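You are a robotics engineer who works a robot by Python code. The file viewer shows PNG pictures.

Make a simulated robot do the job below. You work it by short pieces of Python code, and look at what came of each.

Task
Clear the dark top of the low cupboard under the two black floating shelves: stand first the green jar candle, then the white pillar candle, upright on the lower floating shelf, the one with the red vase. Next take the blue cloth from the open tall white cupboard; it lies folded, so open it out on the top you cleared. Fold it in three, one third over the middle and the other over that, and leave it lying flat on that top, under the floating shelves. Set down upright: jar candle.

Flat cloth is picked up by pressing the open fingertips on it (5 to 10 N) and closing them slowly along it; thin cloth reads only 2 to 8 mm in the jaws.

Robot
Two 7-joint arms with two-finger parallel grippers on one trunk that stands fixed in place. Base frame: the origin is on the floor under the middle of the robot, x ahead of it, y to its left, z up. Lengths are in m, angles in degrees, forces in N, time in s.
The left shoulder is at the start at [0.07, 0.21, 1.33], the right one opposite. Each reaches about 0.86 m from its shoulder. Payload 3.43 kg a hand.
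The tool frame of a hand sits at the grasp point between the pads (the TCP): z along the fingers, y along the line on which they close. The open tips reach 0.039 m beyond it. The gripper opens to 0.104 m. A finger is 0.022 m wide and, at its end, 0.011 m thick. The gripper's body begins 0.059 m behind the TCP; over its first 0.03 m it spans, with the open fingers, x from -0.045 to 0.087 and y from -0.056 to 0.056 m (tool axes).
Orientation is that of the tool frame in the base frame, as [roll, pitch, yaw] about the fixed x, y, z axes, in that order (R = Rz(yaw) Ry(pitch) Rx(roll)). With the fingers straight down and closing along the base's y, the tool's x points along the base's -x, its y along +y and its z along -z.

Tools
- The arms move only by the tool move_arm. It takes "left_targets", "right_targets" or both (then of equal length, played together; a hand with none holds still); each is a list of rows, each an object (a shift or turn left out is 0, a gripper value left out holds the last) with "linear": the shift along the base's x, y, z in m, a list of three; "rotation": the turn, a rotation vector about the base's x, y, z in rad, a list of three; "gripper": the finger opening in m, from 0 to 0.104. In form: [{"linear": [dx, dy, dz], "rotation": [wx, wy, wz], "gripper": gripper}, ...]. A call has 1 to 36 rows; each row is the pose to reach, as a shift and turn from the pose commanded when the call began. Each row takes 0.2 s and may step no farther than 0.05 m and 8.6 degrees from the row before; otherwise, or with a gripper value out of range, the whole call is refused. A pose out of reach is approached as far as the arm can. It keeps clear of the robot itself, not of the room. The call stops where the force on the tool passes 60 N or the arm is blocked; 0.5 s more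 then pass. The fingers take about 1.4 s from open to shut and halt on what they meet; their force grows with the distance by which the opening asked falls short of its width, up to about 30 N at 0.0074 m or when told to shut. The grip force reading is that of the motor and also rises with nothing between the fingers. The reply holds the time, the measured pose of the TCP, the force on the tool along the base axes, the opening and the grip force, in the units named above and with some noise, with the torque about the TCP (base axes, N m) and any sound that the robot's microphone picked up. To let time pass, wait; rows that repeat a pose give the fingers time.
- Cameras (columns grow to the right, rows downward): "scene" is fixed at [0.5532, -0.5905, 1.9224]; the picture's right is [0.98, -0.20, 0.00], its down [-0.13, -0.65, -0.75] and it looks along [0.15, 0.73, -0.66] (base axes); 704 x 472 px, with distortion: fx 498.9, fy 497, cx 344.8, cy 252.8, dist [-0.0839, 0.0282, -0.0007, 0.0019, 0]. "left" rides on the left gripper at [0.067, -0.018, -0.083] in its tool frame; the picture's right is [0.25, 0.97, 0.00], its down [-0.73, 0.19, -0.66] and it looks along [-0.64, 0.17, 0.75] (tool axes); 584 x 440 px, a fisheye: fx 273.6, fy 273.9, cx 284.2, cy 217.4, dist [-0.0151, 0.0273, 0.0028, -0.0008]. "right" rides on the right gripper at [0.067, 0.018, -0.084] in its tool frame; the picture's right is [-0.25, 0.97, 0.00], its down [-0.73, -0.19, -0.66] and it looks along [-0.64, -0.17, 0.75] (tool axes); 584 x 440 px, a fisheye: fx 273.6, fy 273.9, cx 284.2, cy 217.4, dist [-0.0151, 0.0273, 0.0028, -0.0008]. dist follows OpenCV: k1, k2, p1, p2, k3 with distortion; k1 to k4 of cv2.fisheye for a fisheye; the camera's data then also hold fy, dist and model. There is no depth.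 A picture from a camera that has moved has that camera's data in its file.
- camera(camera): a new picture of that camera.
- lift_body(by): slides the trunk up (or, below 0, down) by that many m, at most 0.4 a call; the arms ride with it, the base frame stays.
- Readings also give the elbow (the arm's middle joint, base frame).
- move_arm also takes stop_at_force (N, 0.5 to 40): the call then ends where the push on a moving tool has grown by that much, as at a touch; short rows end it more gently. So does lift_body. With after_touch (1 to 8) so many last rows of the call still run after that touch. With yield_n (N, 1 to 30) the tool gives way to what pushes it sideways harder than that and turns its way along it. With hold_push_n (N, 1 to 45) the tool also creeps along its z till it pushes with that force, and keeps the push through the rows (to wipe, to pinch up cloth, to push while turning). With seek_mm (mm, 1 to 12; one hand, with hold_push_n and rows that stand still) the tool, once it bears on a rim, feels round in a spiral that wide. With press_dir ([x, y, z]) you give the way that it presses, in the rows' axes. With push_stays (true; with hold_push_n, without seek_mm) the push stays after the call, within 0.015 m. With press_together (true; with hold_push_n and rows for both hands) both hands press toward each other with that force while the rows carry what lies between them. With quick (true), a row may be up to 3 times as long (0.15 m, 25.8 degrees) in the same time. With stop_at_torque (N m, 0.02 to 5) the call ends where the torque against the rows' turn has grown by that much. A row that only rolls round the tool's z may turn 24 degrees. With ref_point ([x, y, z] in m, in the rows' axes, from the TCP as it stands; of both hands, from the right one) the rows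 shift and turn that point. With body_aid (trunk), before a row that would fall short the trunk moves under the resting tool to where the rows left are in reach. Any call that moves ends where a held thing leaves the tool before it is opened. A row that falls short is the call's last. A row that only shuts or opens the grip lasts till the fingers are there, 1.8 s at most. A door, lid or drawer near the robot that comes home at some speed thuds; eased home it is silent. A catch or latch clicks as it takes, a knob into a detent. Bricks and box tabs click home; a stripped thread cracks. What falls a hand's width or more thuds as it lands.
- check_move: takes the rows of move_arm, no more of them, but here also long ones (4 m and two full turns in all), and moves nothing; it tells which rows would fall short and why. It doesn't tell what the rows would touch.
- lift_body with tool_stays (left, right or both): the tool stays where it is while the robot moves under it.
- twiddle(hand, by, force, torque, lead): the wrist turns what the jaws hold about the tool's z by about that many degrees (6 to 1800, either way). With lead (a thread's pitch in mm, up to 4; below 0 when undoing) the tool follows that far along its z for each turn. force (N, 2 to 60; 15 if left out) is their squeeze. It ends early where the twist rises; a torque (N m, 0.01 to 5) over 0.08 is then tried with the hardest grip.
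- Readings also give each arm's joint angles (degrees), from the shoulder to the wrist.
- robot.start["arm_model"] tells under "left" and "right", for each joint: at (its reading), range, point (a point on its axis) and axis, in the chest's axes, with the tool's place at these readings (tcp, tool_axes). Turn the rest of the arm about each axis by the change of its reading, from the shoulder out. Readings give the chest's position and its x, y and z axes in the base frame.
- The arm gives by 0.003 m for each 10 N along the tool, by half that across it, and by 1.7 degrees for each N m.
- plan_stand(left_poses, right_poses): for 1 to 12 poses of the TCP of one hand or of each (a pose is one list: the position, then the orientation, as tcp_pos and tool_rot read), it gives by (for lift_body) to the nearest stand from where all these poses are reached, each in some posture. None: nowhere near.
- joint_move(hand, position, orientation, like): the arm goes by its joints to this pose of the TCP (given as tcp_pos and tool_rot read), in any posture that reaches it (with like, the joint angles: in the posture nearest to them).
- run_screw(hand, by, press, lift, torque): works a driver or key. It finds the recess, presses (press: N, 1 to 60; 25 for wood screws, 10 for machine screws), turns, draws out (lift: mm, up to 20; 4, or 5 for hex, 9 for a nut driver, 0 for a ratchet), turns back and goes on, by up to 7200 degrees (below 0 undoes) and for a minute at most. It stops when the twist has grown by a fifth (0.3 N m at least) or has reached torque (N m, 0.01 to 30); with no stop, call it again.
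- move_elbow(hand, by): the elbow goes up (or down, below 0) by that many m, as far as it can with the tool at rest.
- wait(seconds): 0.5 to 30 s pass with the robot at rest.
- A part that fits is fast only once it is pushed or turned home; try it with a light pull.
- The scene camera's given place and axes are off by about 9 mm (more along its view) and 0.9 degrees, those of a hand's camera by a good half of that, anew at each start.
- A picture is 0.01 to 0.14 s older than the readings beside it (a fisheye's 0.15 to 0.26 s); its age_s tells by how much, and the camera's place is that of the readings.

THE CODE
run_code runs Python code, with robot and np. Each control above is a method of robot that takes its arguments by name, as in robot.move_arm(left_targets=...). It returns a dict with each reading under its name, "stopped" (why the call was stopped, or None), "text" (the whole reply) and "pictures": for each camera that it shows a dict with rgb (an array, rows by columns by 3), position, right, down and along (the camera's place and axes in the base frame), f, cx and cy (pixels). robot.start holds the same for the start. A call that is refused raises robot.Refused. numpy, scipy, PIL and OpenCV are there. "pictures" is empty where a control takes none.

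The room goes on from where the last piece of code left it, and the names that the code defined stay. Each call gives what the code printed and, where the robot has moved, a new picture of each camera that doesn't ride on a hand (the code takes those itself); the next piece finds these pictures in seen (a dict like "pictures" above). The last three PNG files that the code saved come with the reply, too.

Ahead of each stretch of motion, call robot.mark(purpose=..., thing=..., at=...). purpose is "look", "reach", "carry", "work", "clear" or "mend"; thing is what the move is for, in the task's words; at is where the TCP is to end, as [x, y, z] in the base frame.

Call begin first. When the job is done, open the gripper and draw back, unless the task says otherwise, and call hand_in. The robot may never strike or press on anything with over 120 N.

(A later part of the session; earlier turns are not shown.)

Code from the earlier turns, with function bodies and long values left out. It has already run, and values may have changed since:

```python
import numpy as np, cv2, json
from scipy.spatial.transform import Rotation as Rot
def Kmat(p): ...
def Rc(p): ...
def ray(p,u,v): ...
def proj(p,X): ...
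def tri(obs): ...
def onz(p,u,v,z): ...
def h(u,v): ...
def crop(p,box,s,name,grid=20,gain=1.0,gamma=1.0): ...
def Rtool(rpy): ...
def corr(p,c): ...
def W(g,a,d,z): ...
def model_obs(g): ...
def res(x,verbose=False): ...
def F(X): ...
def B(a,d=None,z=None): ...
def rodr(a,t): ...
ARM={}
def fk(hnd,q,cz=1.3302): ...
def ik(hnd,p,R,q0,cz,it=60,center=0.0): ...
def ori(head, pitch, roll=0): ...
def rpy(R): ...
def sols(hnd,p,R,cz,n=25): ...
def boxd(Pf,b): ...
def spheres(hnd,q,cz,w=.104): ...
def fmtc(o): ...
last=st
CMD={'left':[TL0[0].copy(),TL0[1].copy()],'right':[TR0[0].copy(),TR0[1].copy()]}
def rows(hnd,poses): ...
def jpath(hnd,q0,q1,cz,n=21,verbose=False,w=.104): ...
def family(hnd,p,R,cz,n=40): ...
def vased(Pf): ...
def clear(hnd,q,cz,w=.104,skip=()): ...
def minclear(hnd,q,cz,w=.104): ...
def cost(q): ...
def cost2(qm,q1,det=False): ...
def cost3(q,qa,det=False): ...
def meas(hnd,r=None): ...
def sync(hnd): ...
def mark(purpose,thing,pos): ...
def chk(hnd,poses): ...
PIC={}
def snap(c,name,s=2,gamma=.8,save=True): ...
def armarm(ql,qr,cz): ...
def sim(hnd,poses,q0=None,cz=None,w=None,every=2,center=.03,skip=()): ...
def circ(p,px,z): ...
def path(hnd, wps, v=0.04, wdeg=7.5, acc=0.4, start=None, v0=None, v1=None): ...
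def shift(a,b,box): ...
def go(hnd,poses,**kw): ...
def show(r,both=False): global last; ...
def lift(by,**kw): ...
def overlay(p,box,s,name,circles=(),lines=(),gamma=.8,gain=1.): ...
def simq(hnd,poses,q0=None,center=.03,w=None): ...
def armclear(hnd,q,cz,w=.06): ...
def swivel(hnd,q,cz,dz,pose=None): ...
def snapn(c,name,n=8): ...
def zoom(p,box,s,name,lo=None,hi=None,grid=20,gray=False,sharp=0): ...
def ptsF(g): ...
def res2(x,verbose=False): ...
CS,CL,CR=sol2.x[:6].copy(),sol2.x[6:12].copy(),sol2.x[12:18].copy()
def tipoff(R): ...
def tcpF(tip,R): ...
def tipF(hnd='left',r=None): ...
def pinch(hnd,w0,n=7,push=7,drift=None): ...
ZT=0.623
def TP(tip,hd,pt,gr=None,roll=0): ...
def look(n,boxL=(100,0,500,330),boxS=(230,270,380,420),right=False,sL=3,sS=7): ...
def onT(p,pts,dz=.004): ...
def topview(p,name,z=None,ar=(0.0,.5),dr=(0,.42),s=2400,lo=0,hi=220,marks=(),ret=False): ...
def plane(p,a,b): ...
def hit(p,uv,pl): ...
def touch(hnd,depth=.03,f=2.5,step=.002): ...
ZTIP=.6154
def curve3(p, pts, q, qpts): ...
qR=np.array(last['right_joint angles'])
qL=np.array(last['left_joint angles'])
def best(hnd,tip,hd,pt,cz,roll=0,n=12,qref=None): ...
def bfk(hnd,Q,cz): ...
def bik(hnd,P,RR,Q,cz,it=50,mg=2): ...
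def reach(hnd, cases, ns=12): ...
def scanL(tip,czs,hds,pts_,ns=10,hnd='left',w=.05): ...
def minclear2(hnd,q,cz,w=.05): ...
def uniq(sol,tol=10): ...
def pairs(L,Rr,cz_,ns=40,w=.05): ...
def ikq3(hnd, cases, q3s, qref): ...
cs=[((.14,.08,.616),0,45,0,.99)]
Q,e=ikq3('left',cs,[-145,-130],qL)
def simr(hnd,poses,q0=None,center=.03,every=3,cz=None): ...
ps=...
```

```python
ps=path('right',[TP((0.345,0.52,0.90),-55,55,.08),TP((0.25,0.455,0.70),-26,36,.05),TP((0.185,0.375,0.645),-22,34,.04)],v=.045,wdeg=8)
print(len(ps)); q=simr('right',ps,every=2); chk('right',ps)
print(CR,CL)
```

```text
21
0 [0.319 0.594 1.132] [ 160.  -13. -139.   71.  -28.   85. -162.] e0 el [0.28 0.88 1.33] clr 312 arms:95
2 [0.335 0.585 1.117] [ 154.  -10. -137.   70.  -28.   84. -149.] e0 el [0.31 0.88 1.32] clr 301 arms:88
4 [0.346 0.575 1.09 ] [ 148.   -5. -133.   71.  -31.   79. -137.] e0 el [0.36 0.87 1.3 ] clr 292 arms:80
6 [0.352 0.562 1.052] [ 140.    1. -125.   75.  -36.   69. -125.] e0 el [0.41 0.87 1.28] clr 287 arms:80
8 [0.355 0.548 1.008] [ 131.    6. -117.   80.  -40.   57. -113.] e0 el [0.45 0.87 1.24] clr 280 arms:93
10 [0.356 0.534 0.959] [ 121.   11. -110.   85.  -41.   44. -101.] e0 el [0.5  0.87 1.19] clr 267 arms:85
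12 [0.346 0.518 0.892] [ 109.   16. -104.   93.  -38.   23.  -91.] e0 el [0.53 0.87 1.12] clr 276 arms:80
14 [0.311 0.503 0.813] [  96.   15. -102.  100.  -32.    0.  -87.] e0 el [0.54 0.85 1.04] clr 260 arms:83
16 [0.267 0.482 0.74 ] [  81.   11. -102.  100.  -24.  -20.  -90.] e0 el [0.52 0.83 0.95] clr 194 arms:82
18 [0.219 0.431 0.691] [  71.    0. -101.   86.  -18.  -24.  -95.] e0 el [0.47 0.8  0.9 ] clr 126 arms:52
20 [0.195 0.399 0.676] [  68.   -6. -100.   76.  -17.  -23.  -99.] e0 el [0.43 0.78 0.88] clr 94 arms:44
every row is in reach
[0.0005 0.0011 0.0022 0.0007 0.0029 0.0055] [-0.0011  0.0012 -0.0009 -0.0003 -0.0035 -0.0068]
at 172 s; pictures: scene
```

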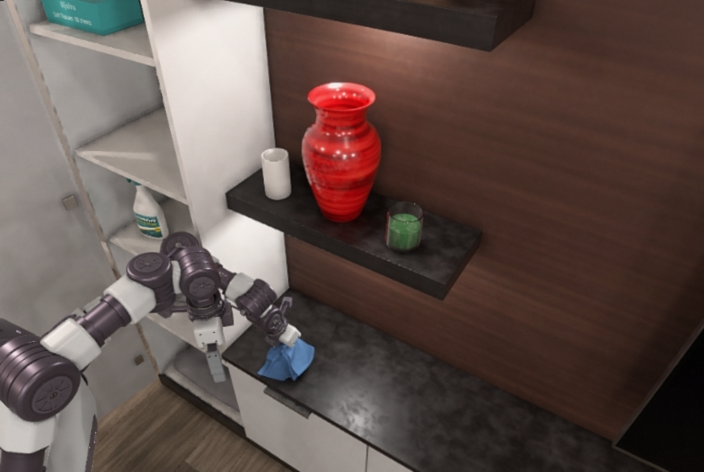

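```python
_show=show
def show(r,both=True): _show(r,True)
mark('reach','blue cloth',TP((0.185,0.375,0.645),-22,34)[0])
r=go('right',ps)
print(tipF('right'))
p=snapn('right','r21',4); zoom(p,(90,0,490,330),3,'a.png',lo=0,hi=220,sharp=.6)
c=snapn('left','c21',4); zoom(c,(100,40,420,320),3,'b.png',lo=0,hi=220,sharp=.6)
```

```text
t 177.4 stop: None chest z 1.0152
left F [0.2345 0.2895 0.7797] rpy [179.6, -23.9, 42.9] f [-0.1, -0.9, -0.3] m [-0.05, -0.02, 0.0] w 0.0024 g 15.9 q [107.9, 38.8, -117.5, 91.2, -74.9, -10.6, 3.8] el [0.01 0.42 1.09]
right F [0.1943 0.3996 0.6773] rpy [-179.7, -55.9, 67.0] f [0.2, -0.4, 0.1] m [0.0, -0.01, -0.01] w 0.0404 g 0.1 q [73.5, -7.1, -107.7, 78.0, -13.1, -22.4, -90.9] el [0.43 0.77 0.91]
cmd-meas [ 0.4884 -0.3472 -1.3721] [ 0.  -0.2 -0.4]
[0.1843 0.3755 0.6463]
at 177 s; pictures: scene, a.png, b.png
```

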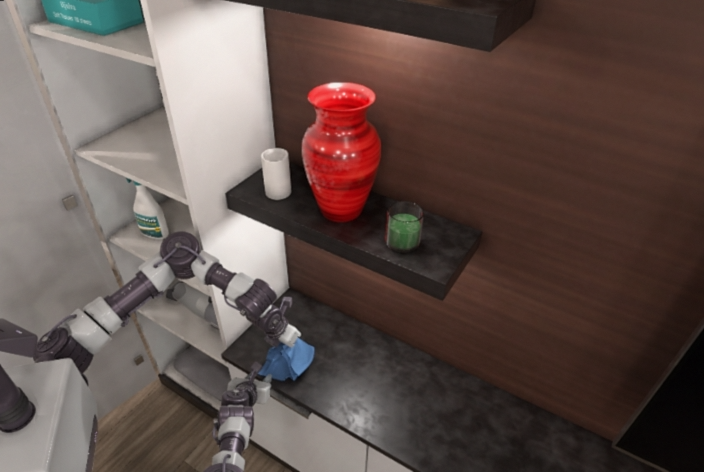

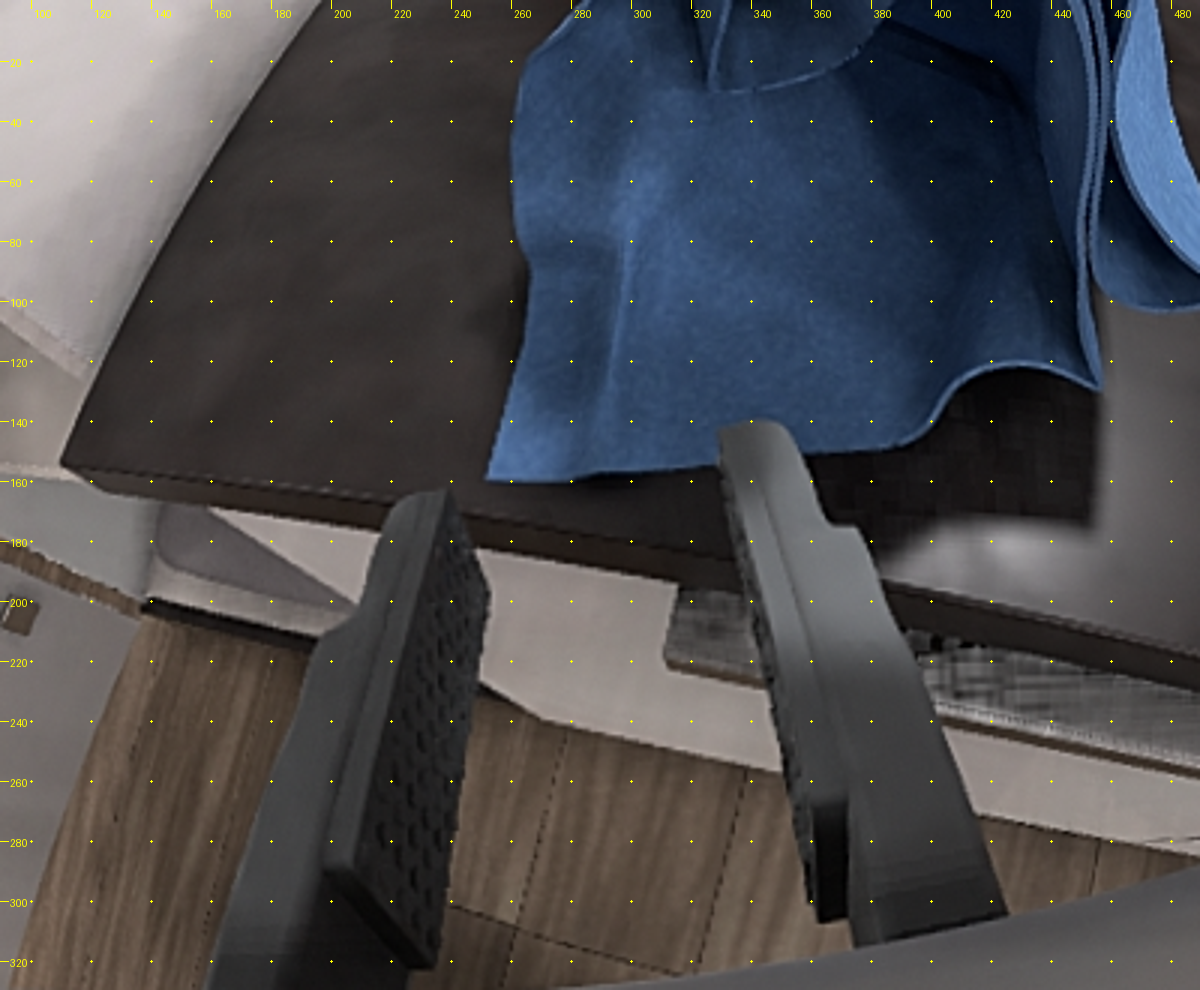

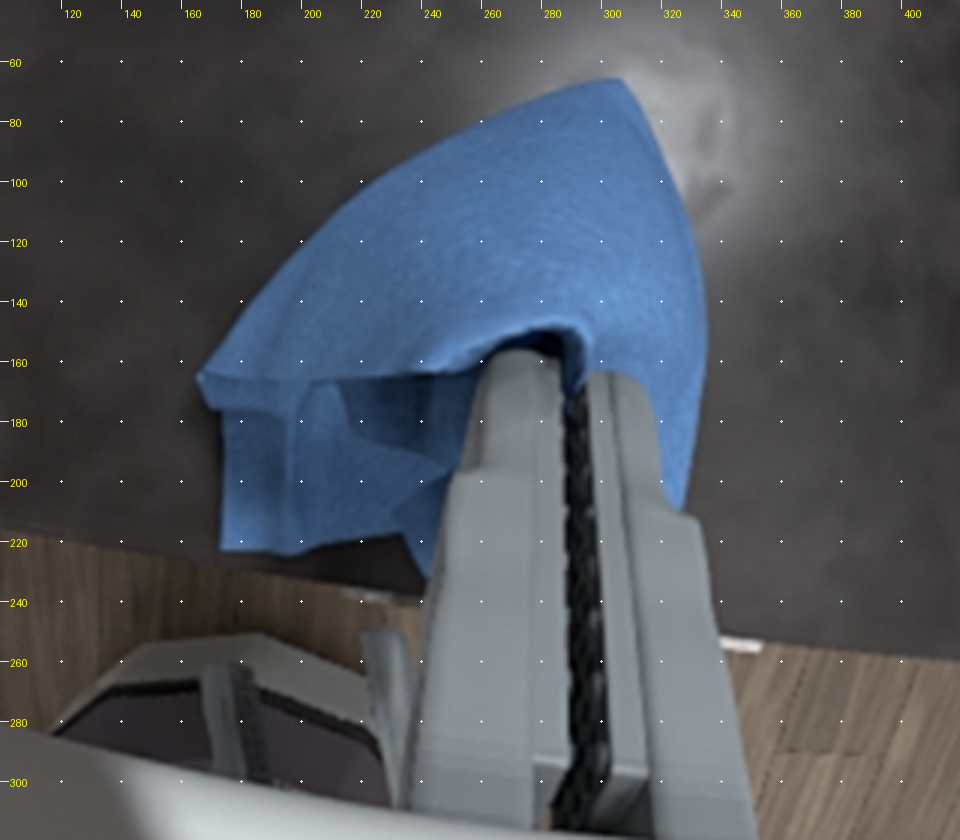

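```python
pr=corr(PIC['r21'],CR); pl=corr(PIC['c21'],CL)
X,res=tri([(pr,252,160),(pl,173.5,222.5)]); print(F(X),res)
X,res=tri([(pr,456.5,129),(pl,243,234)]); print(F(X),res)
print(onT(pr,[(252,160),(262,125),(266,90),(290,150),(298,85),(285,159),(330,154),(385,148),(110,154),(215,166)],.002))
print(onT(pl,[(173.5,222.5),(174,200),(196,224),(196,200)],.002))
topview(pr,'a.png',z=ZT+.002,ar=(.1,.3),dr=(.24,.4),s=5000)
```

```text
[0.1509 0.3614 0.6286] [array([-1.4, -0. ]), array([ 0.9, -0.2])]
[0.2399 0.3487 0.6825] [array([-44.9, -17.6]), array([22.7, 11.8])]
[[0.15  0.36 ]
 [0.149 0.332]
 [0.143 0.301]
 [0.174 0.349]
 [0.167 0.294]
 [0.172 0.356]
 [0.2   0.348]
 [0.234 0.337]
 [0.003 0.367]
 [0.124 0.367]]
[[0.149 0.363]
 [0.148 0.339]
 [0.173 0.361]
 [0.171 0.336]]
at 177 s; pictures: a.png
```

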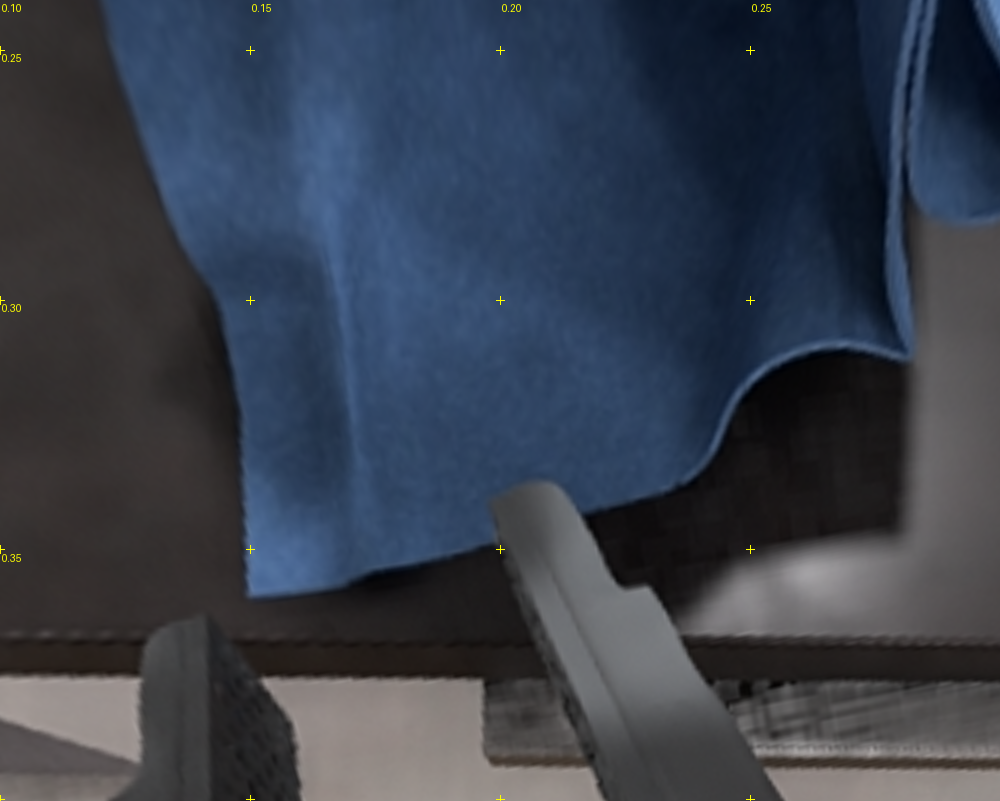

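```python
tip=(0.173,0.338,ZTIP+.006)
mark('reach','blue cloth',TP(tip,-22,34)[0])
ps=path('right',[TP((0.176,0.346,0.636),-22,34,.036),TP(tip,-22,34,.036)],v=.015)
r=go('right',ps)
r=touch('right',.014,3.0,.002); print(tipF('right'))
p=snapn('right','r22',3); zoom(p,(150,40,450,290),4,'a.png',lo=0,hi=220,sharp=.6)
```

```text
t 178.9 stop: None chest z 1.0152
left F [0.2347 0.2915 0.7793] rpy [179.8, -23.9, 42.9] f [-0.7, -0.2, -0.5] m [0.01, 0.0, 0.01] w 0.0024 g 16.6 q [107.9, 38.8, -117.5, 91.2, -74.9, -10.6, 3.8] el [0.01 0.42 1.09]
right F [0.1835 0.3642 0.654 ] rpy [-179.8, -56.0, 66.8] f [0.0, 0.0, 2.6] m [0.06, -0.05, -0.01] w 0.0354 g 0.1 q [70.1, -14.3, -108.8, 62.9, -11.4, -15.5, -93.2] el [0.39 0.75 0.89]
cmd-meas [-0.7299 -1.9528 -1.6721] [-0.  -0.1 -0.1]
t 180.0 stop: stopped in row 3 (right hand): the force on the tool changed by as much as was asked; the commanded pose now lies on the row's line, as far along as the tool got chest z 1.0151
left F [0.2347 0.2912 0.7789] rpy [179.8, -23.9, 42.9] f [-0.5, 0.2, 0.5] m [0.01, 0.01, 0.02] w 0.0024 g 16.3 q [107.9, 38.8, -117.5, 91.1, -74.9, -10.6, 3.8] el [0.01 0.42 1.09]
right F [0.1835 0.3643 0.654 ] rpy [-179.9, -56.0, 66.9] f [-0.8, 0.2, 1.8] m [0.03, -0.07, 0.01] w 0.0354 g 0.0 q [70.1, -14.3, -108.8, 63.1, -11.5, -15.7, -93.2] el [0.39 0.75 0.89]
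cmd-meas [0. 0. 0.] [-0.  -0.1 -0.2]
[0.1736 0.3401 0.6231]
at 180 s; pictures: scene, a.png
```

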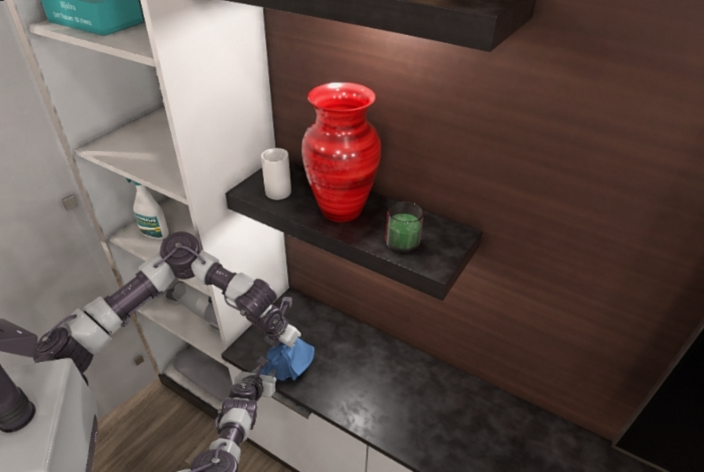

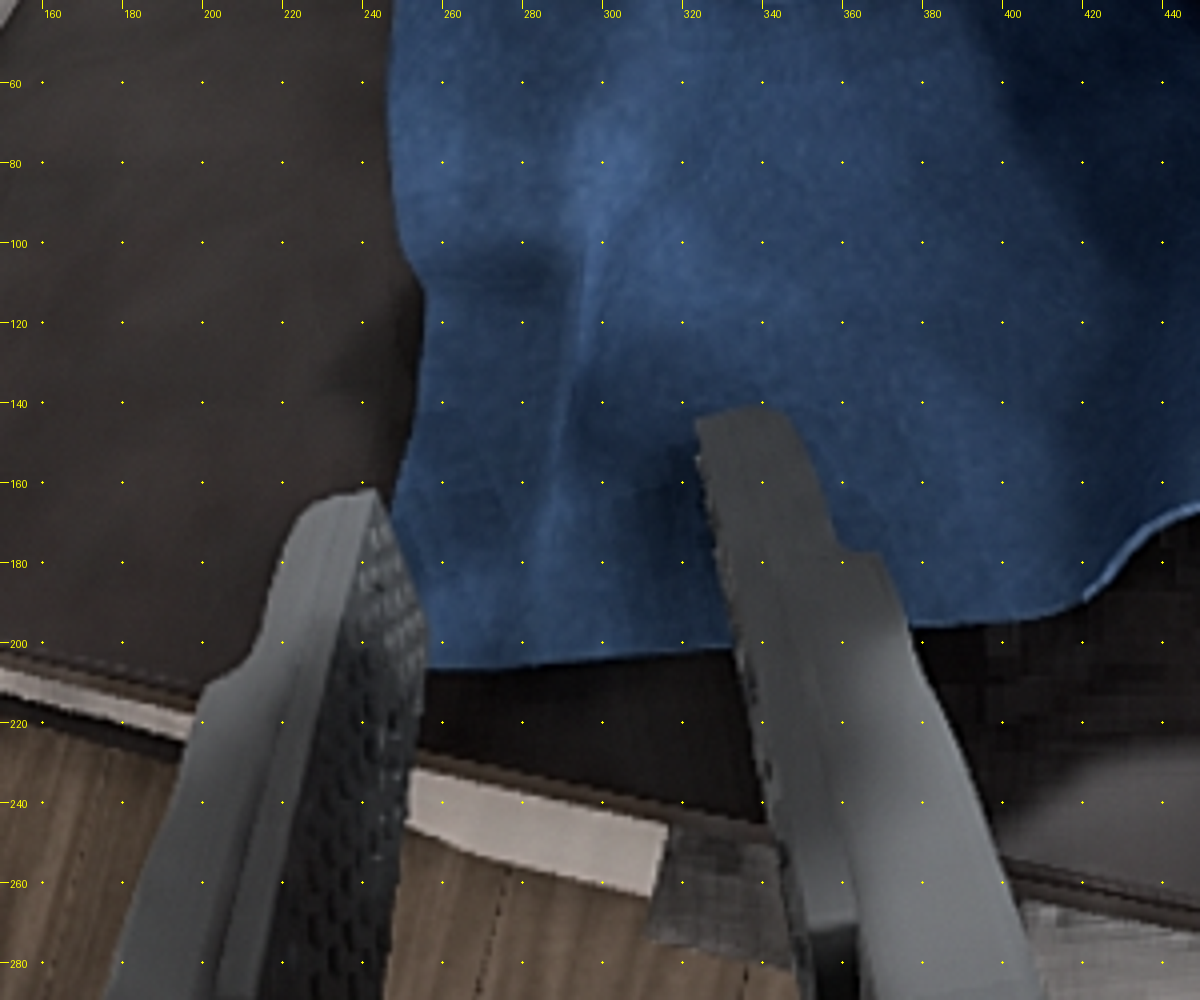

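```python
mark('reach','blue cloth',F(CMD['right'][0]))
p0,R0=CMD['right']
r=go('right',[(p0,R0,w) for w in (.036,.024,.012,0.0)],hold_push_n=7,press_dir=[0,0,-1]); print(tipF('right'))
p=snapn('right','r23',3); zoom(p,(150,40,450,290),4,'a.png',lo=0,hi=220,sharp=.6)
c=snapn('left','c23',4); zoom(c,(100,40,420,320),3,'b.png',lo=0,hi=220,sharp=.6)
```

```text
t 195.4 stop: None chest z 1.0153
left F [0.2347 0.2915 0.7793] rpy [179.6, -23.8, 42.9] f [0.4, -0.3, -1.0] m [-0.03, 0.02, 0.03] w 0.0024 g 16.9 q [107.9, 38.8, -117.5, 91.1, -74.9, -10.6, 3.7] el [0.01 0.42 1.09]
right F [0.1832 0.3646 0.6505] rpy [179.7, -56.5, 67.4] f [-0.2, 0.1, 7.5] m [0.06, -0.07, 0.0] w 0.0023 g 4.9 q [69.4, -14.3, -109.2, 62.5, -10.2, -15.4, -94.1] el [0.39 0.75 0.89]
['left_mean force: [0.02, -0.05, -0.14]', 'right_mean force: [0.19, 0.12, 6.84]']
cmd-meas [0. 0. 0.] [-0.4  0.3 -0.3]
[0.1732 0.3401 0.6198]
at 195 s; pictures: scene, a.png, b.png
```

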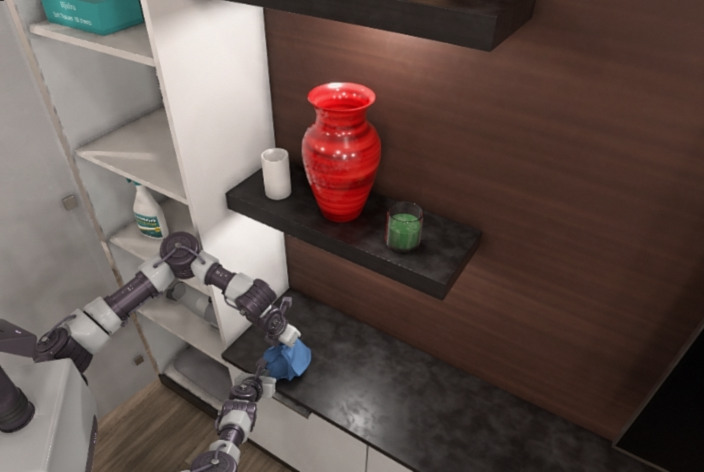

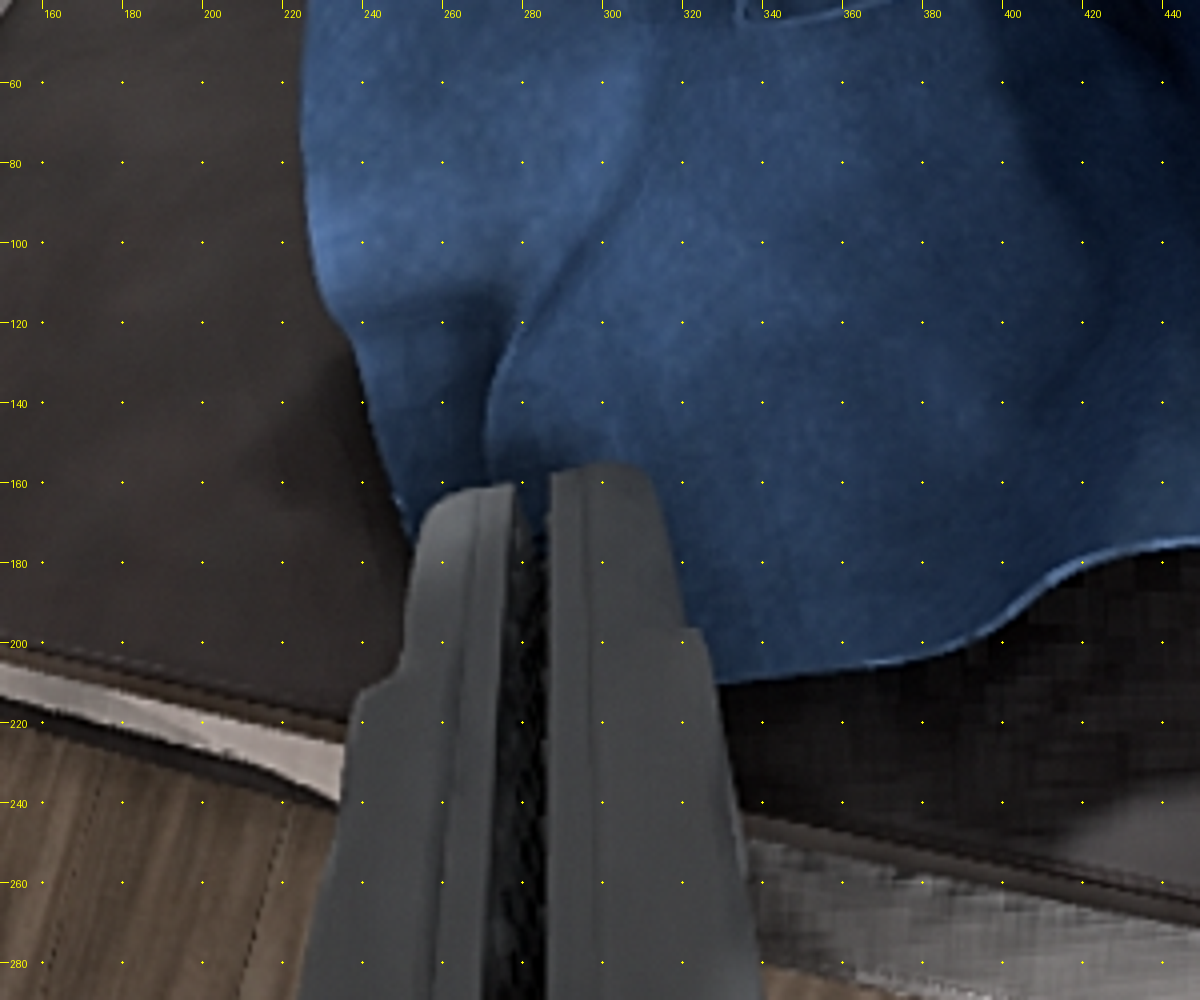

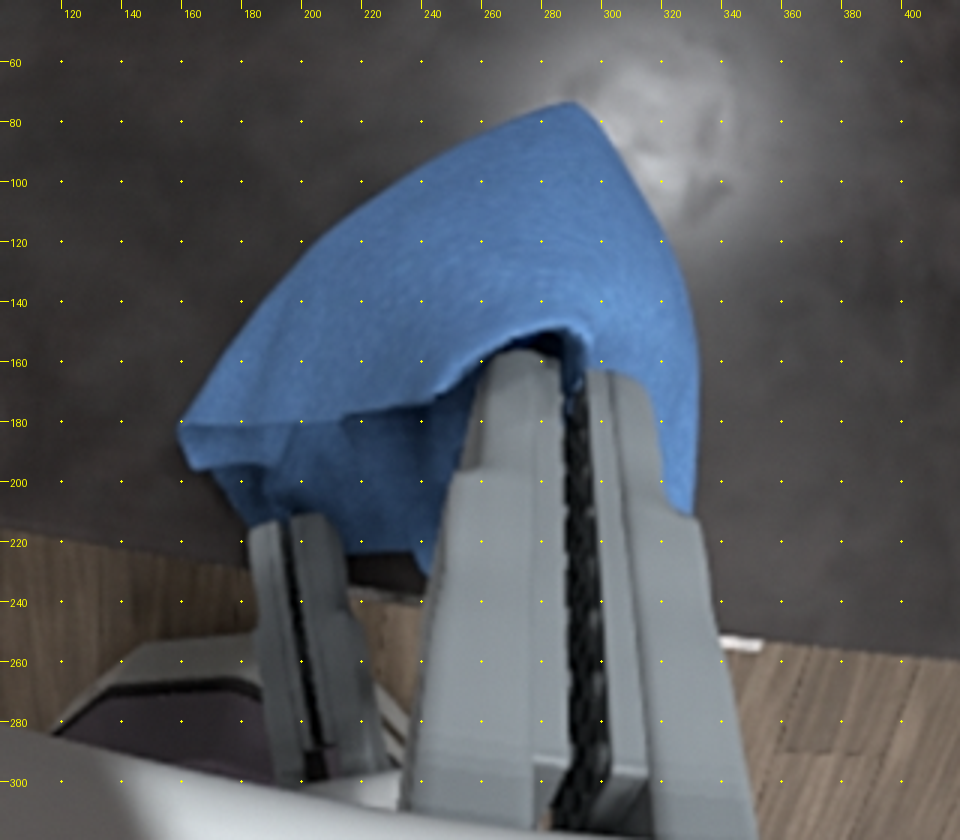

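```python
def pad(pl,pr,dl=0,dr=0):
    hl=(CMD['left'][0],CMD['left'][1],None); hr=(CMD['right'][0],CMD['right'][1],None)
    pl=[hl]*dl+list(pl); pr=[hr]*dr+list(pr); n=max(len(pl),len(pr))
    return pl+[pl[-1]]*(n-len(pl)),pr+[pr[-1]]*(n-len(pr))
def sim2(pl,pr,ql=None,qr=None,cz=None,every=2,center=.03):
    ql=np.array(last['left_joint angles'] if ql is None else ql); qr=np.array(last['right_joint angles'] if qr is None else qr); cz=cz or last['chest position'][2]
    wl,wr=last['left_width'],last['right_width']; worst=[9,9,9,0,0]
    for i,(l,r_) in enumerate(zip(pl,pr)):
        ql,el=ik('left',l[0],l[1],ql,cz,center=center); qr,er=ik('right',r_[0],r_[1],qr,cz,center=center)
        wl=l[2] if l[2] is not None else wl; wr=r_[2] if r_[2] is not None else wr
        v=[minclear2('left',ql,cz,wl),minclear2('right',qr,cz,wr),armarm(ql,qr,cz)]
        worst=[min(a,b) for a,b in zip(worst[:3],v)]+[max(worst[3],el),max(worst[4],er)]
        if every and(i%every==0 or i==len(pl)-1): print(i,'L',F(l[0]+tipoff(l[1])).round(3),ql.round(0),f'e{el*1000:.0f} c{v[0]*1000:.0f}','R',F(r_[0]+tipoff(r_[1])).round(3),qr.round(0),f'e{er*1000:.0f} c{v[1]*1000:.0f} arms {v[2]*1000:.0f}')
    print('worst clrL clrR arms eL eR',(np.array(worst)*1000).round(0)); return ql,qr
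def chk2(pl,pr): print(robot.check_move(left_targets=rows('left',pl),right_targets=rows('right',pr))['text'])
def go2(pl,pr,**kw):
    r=robot.move_arm(left_targets=rows('left',pl),right_targets=rows('right',pr),**kw); show(r)
    for hnd,ps in(('left',pl),('right',pr)):
        if r['stopped'] or 'short' in r['text'] or 'hold_push_n' in kw:
            m=meas(hnd); k=int(np.argmin([np.linalg.norm(p[0]-m[0]) for p in ps])); CMD[hnd]=[m[0],ps[k][1].copy()]
        else: CMD[hnd]=[ps[-1][0].copy(),ps[-1][1].copy()]
        print(hnd,'tip',tipF(hnd),'cmd-meas',((F(CMD[hnd][0])-F(r[hnd+'_tcp_pos']))*1000).round(1))
    return r
CMD['left'][0]=meas('left')[0]
pl=path('left',[TP((0.228,0.278,0.75),3,65,.05),TP((0.19,0.24,0.80),12,56,.06),TP((0.22,0.24,0.85),42,36,.06)],v=.03,wdeg=6)
pr=path('right',[TP((0.19,0.345,0.65),-20,34),TP((0.33,0.345,0.76),-5,36),TP((0.46,0.31,0.93),8,34),TP((0.50,0.295,1.01),10,32)],v=.032,wdeg=6,acc=.25)
pl,pr=pad(pl,pr,0,3); print(len(pl)); sim2(pl,pr); chk2(pl,pr)
```

```text
23
0 L [0.229 0.279 0.748] [ 108.   39. -117.   90.  -75.  -11.    1.] e0 c15 R [0.173 0.34  0.62 ] [  69.  -15. -108.   61.  -12.  -15.  -95.] e0 c52 arms 59
2 L [0.199 0.25  0.784] [ 112.   47. -117.   96.  -75.  -16.   -7.] e0 c18 R [0.173 0.34  0.62 ] [  67.  -14. -105.   61.  -13.  -16.  -98.] e0 c52 arms 89
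4 L [0.193 0.238 0.813] [ 114.   54. -114.  103.  -72.  -23.  -17.] e0 c15 R [0.184 0.344 0.64 ] [  68.  -11. -101.   66.  -16.  -19.  -98.] e0 c72 arms 93
6 L [0.199 0.236 0.834] [ 113.   62. -109.  109.  -66.  -28.  -30.] e0 c14 R [0.221 0.345 0.681] [ 72.  -7. -95.  72. -22. -24. -94.] e0 c111 arms 80
8 L [0.211 0.238 0.847] [ 109.   68. -104.  112.  -56.  -30.  -46.] e0 c10 R [0.273 0.345 0.717] [ 75.  -3. -90.  76. -29. -27. -90.] e0 c148 arms 80
10 L [0.22 0.24 0.85] [ 104.   71. -100.  113.  -50.  -31.  -55.] e0 c-3 R [0.325 0.345 0.755] [ 78.  -0. -86.  77. -36. -28. -85.] e0 c187 arms 100
12 L [0.22 0.24 0.85] [101.  71. -96. 113. -51. -31. -55.] e0 c-4 R [0.367 0.341 0.801] [ 83.   2. -82.  75. -41. -27. -81.] e0 c218 arms 76
14 L [0.22 0.24 0.85] [ 99.  71. -93. 113. -52. -31. -56.] e0 c-4 R [0.406 0.329 0.85 ] [ 87.   1. -79.  70. -45. -25. -80.] e0 c180 arms 81
16 L [0.22 0.24 0.85] [ 97.  71. -90. 113. -53. -31. -56.] e0 c-5 R [0.441 0.316 0.901] [ 93.  -0. -77.  62. -49. -22. -79.] e0 c145 arms 117
18 L [0.22 0.24 0.85] [ 95.  71. -88. 113. -53. -32. -56.] e0 c-5 R [0.473 0.305 0.954] [ 99.  -3. -76.  51. -51. -17. -81.] e0 c122 arms 167
20 L [0.22 0.24 0.85] [ 94.  71. -86. 113. -54. -32. -57.] e0 c-5 R [0.492 0.298 0.993] [103.  -6. -76.  40. -51. -11. -84.] e0 c116 arms 204
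22 L [0.22 0.24 0.85] [ 92.  71. -84. 113. -55. -32. -57.] e0 c-5 R [0.5   0.295 1.01 ] [105.  -8. -77.  34. -51.  -8. -85.] e0 c114 arms 220
worst clrL clrR arms eL eR [-5. 52. 59.  0.  0.]
every row is in reach
at 195 s; pictures: scene
```

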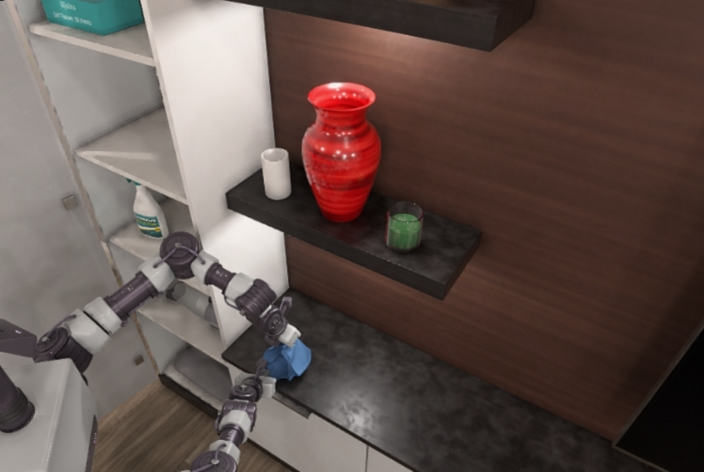

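```python
pr=path('right',[TP((0.19,0.345,0.65),-20,34),TP((0.33,0.345,0.76),-5,36),TP((0.46,0.31,0.93),8,34),TP((0.50,0.295,1.01),10,32)],v=.032,wdeg=6,acc=.25)
for end in [TP((0.25,0.25,0.82),35,36,.06),TP((0.26,0.26,0.80),40,34,.06),TP((0.24,0.24,0.80),30,40,.06),TP((0.27,0.28,0.82),45,30,.06)]:
    pl=path('left',[TP((0.23,0.276,0.748),3,65,.05),TP((0.21,0.235,0.785),12,52,.06),end],v=.018,wdeg=3.5)
    a_,b_=pad(pl,pr,0,3); ql,qr=sim2(a_,b_,every=0); print(len(pl),ql.round(0),fmtc(clear('left',ql,1.015)),F(fk('left',ql,1.015)[2][3]))
```

```text
worst clrL clrR arms eL eR [13. 52. 45.  0.  0.]
16 [ 93.  62. -91. 113. -58. -43. -43.] upper:66(side) fore:18(side) wrist:93(side) hand:127(side) fing:148(side) [-0.1233  0.4111  1.0252]
worst clrL clrR arms eL eR [12. 52. 43.  0.  0.]
17 [ 86.  65. -88. 114. -46. -44. -54.] upper:81(side) fore:18(side) wrist:93(side) hand:129(side) fing:156(side) [-0.1386  0.4149  1.0033]
worst clrL clrR arms eL eR [12. 52. 43.  0.  0.]
14 [ 94.  59. -93. 108. -63. -42. -36.] upper:51(side) fore:12(side) wrist:96(side) hand:127(side) fing:142(side) [-0.1068  0.4079  1.028 ]
worst clrL clrR arms eL eR [13. 52. 47.  0.  0.]
19 [ 85.  67. -87. 119. -40. -44. -61.] upper:92(c2) fore:28(side) wrist:95(side) hand:130(side) fing:162(side) [-0.1539  0.4194  1.0023]
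at 195 s; pictures: none, as the robot has not moved
```

```python
end=TP((0.27,0.28,0.82),45,30,.06)
pl=path('left',[TP((0.23,0.276,0.748),3,65,.05),TP((0.21,0.235,0.785),12,52,.06),end],v=.018,wdeg=3.5)
a_,b_=pad(pl,pr,0,3)
mark('work','blue cloth',F(b_[-1][0]))
r=go2(a_,b_)
def look3(n,bL=(0,0,584,440),bS=(240,170,460,440),bR=(0,0,584,440),sL=2,sS=4,sR=2):
    c=snapn('left','c'+n,4); zoom(c,bL,sL,'a.png',lo=0,hi=220,sharp=.6)
    s=snapn('scene','sc'+n,5); zoom(s,bS,sS,'b.png',grid=10 if sS>4 else 20,sharp=1,lo=10,hi=220)
    r=snapn('right','r'+n,4); zoom(r,bR,sR,'c.png',lo=0,hi=220,sharp=.6)
    return corr(c,CL),corr(s,CS),corr(r,CR)
cl,cs,cr=look3('24')
```

```text
t 201.2 stop: None chest z 1.014
left F [0.2482 0.2978 0.8498] rpy [179.9, -60.1, 0.0] f [0.6, 0.0, -0.8] m [0.01, 0.01, 0.0] w 0.0605 g 0.0 q [109.1, 65.2, -119.0, 120.0, -30.2, -43.0, -55.8] el [-0.15  0.42  1.06]
right F [0.4968 0.3196 1.0373] rpy [180.0, -57.8, 34.9] f [0.0, 0.0, 0.1] m [0.02, 0.01, 0.02] w 0.0023 g 5.4 q [108.1, -6.2, -86.7, 38.9, -48.0, -2.3, -76.4] el [0.44 0.77 1.13]
left tip [0.2682 0.2777 0.8208] cmd-meas [ 1.8  2.2 -0.8]
right tip [0.5015 0.2929 1.0072] cmd-meas [-1.5  2.2  2.7]
at 203 s; pictures: scene, a.png, b.png, c.png
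```

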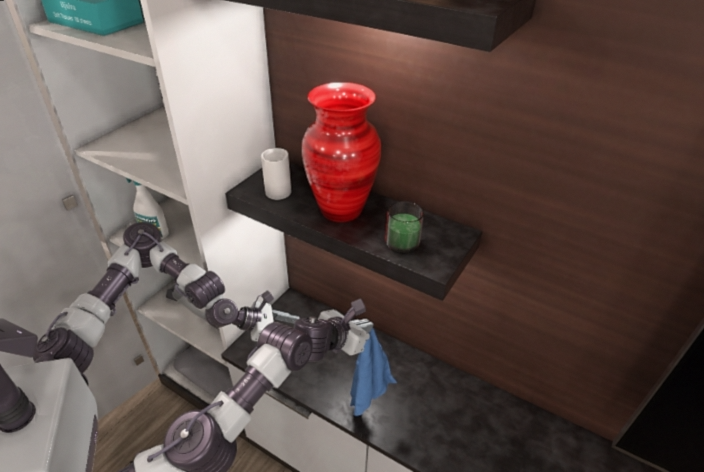

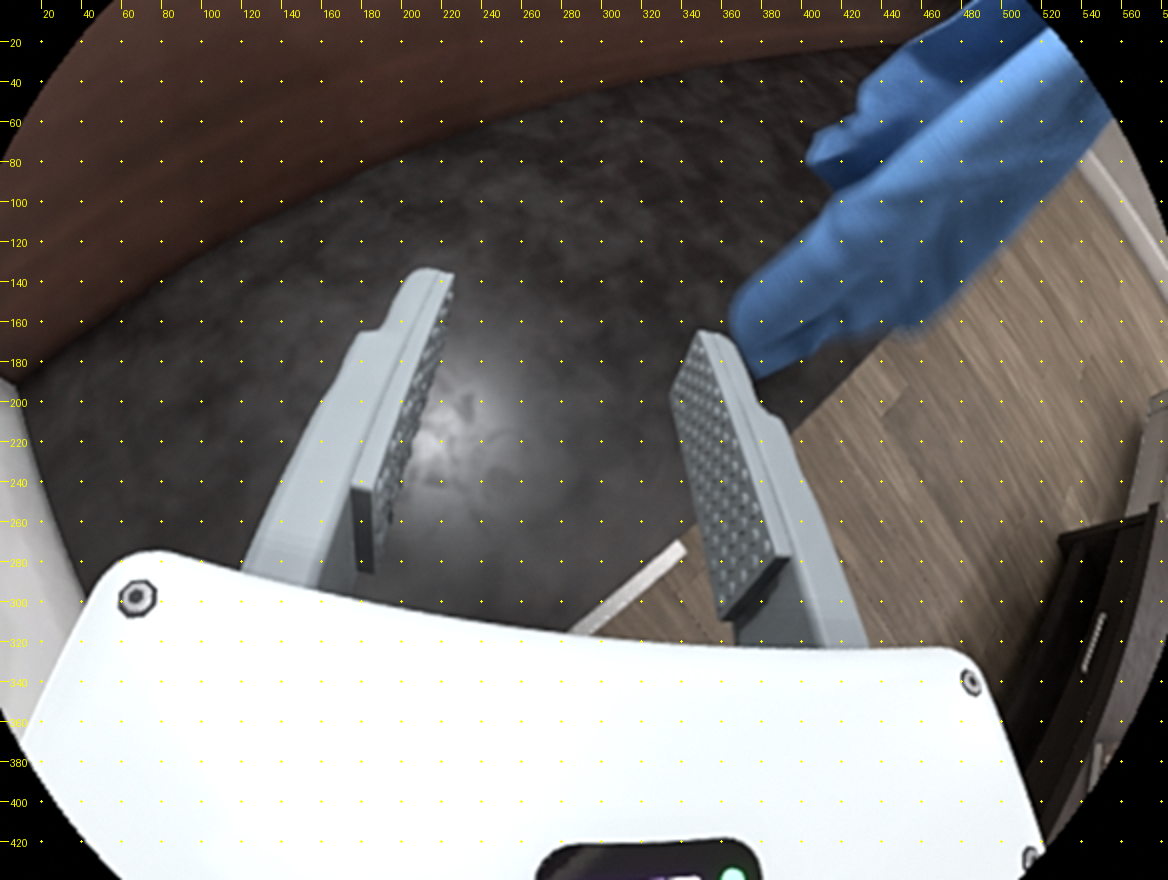

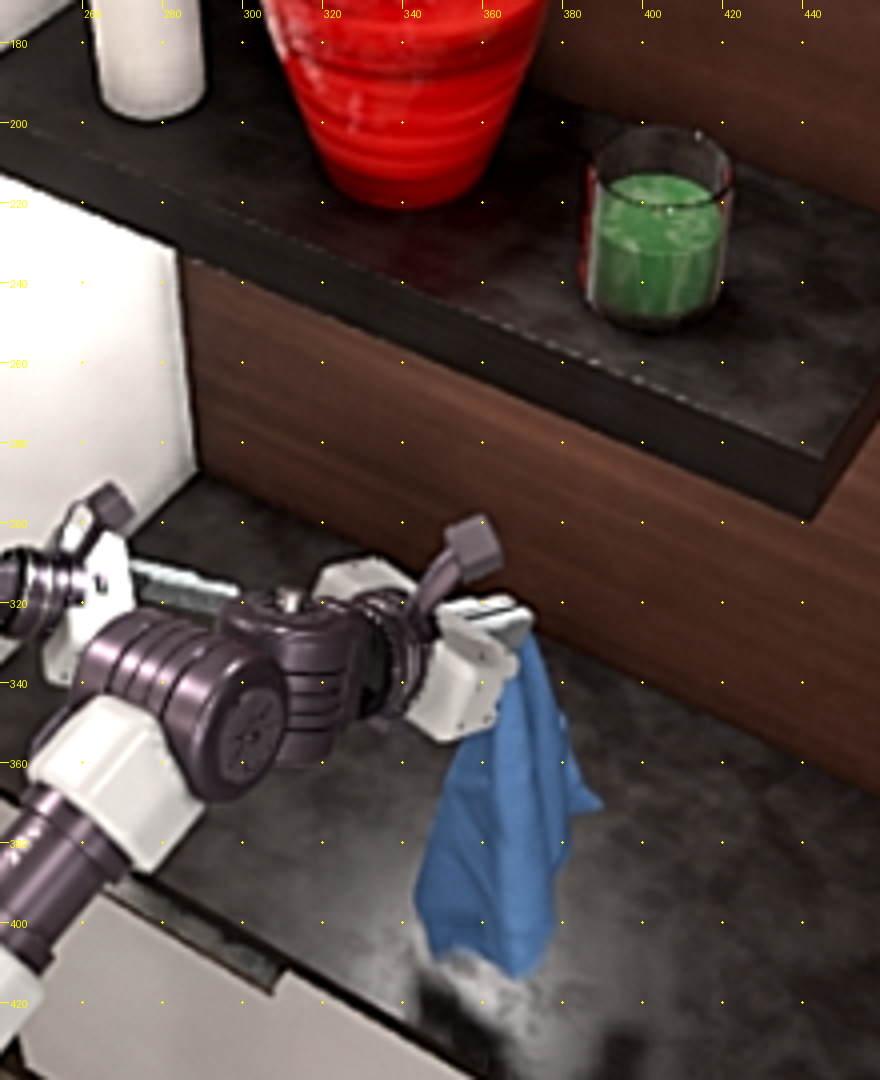

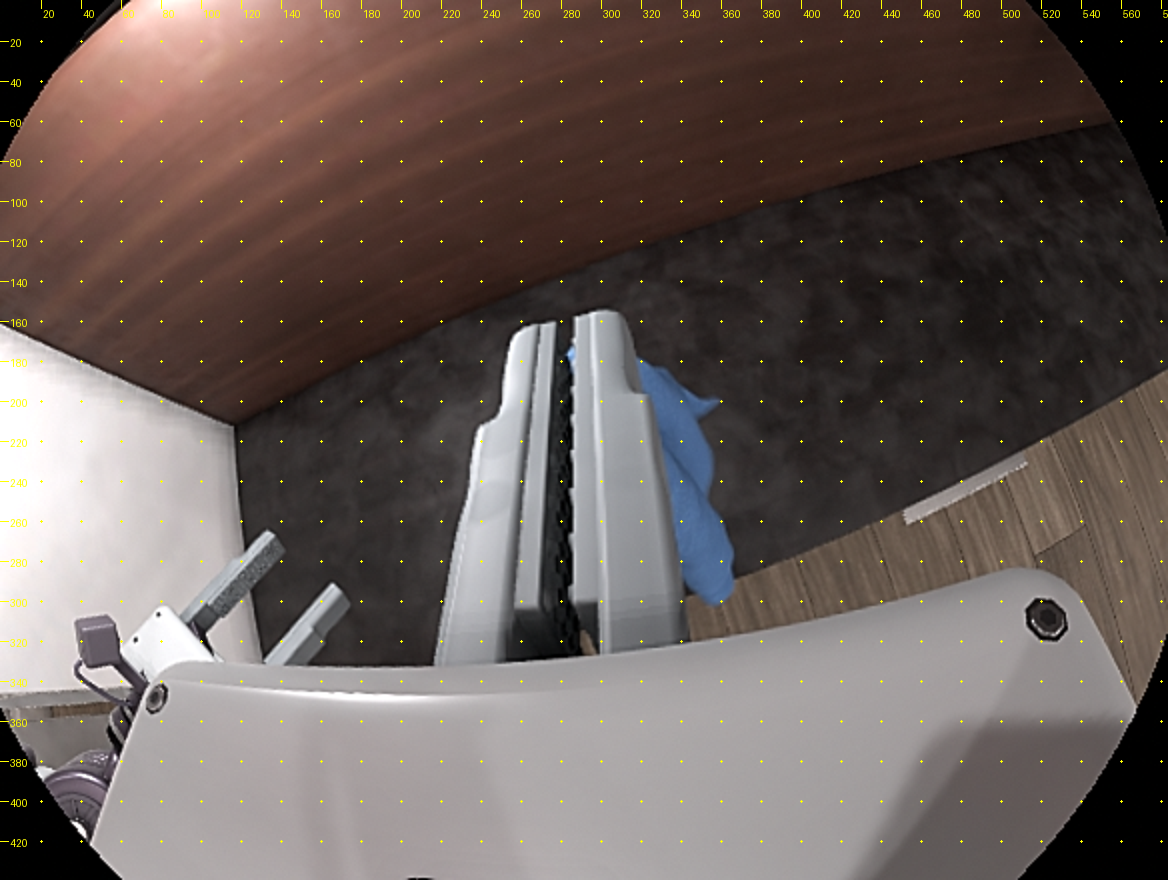

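```python
cl,cs,cr=look3('25',bL=(330,0,570,220),bS=(325,310,405,430),bR=(260,150,400,330),sL=5,sS=10,sR=6)
print(robot.camera(camera='scene').get('clock'))
```

```text
None
at 209 s; pictures: a.png, b.png, c.png
```

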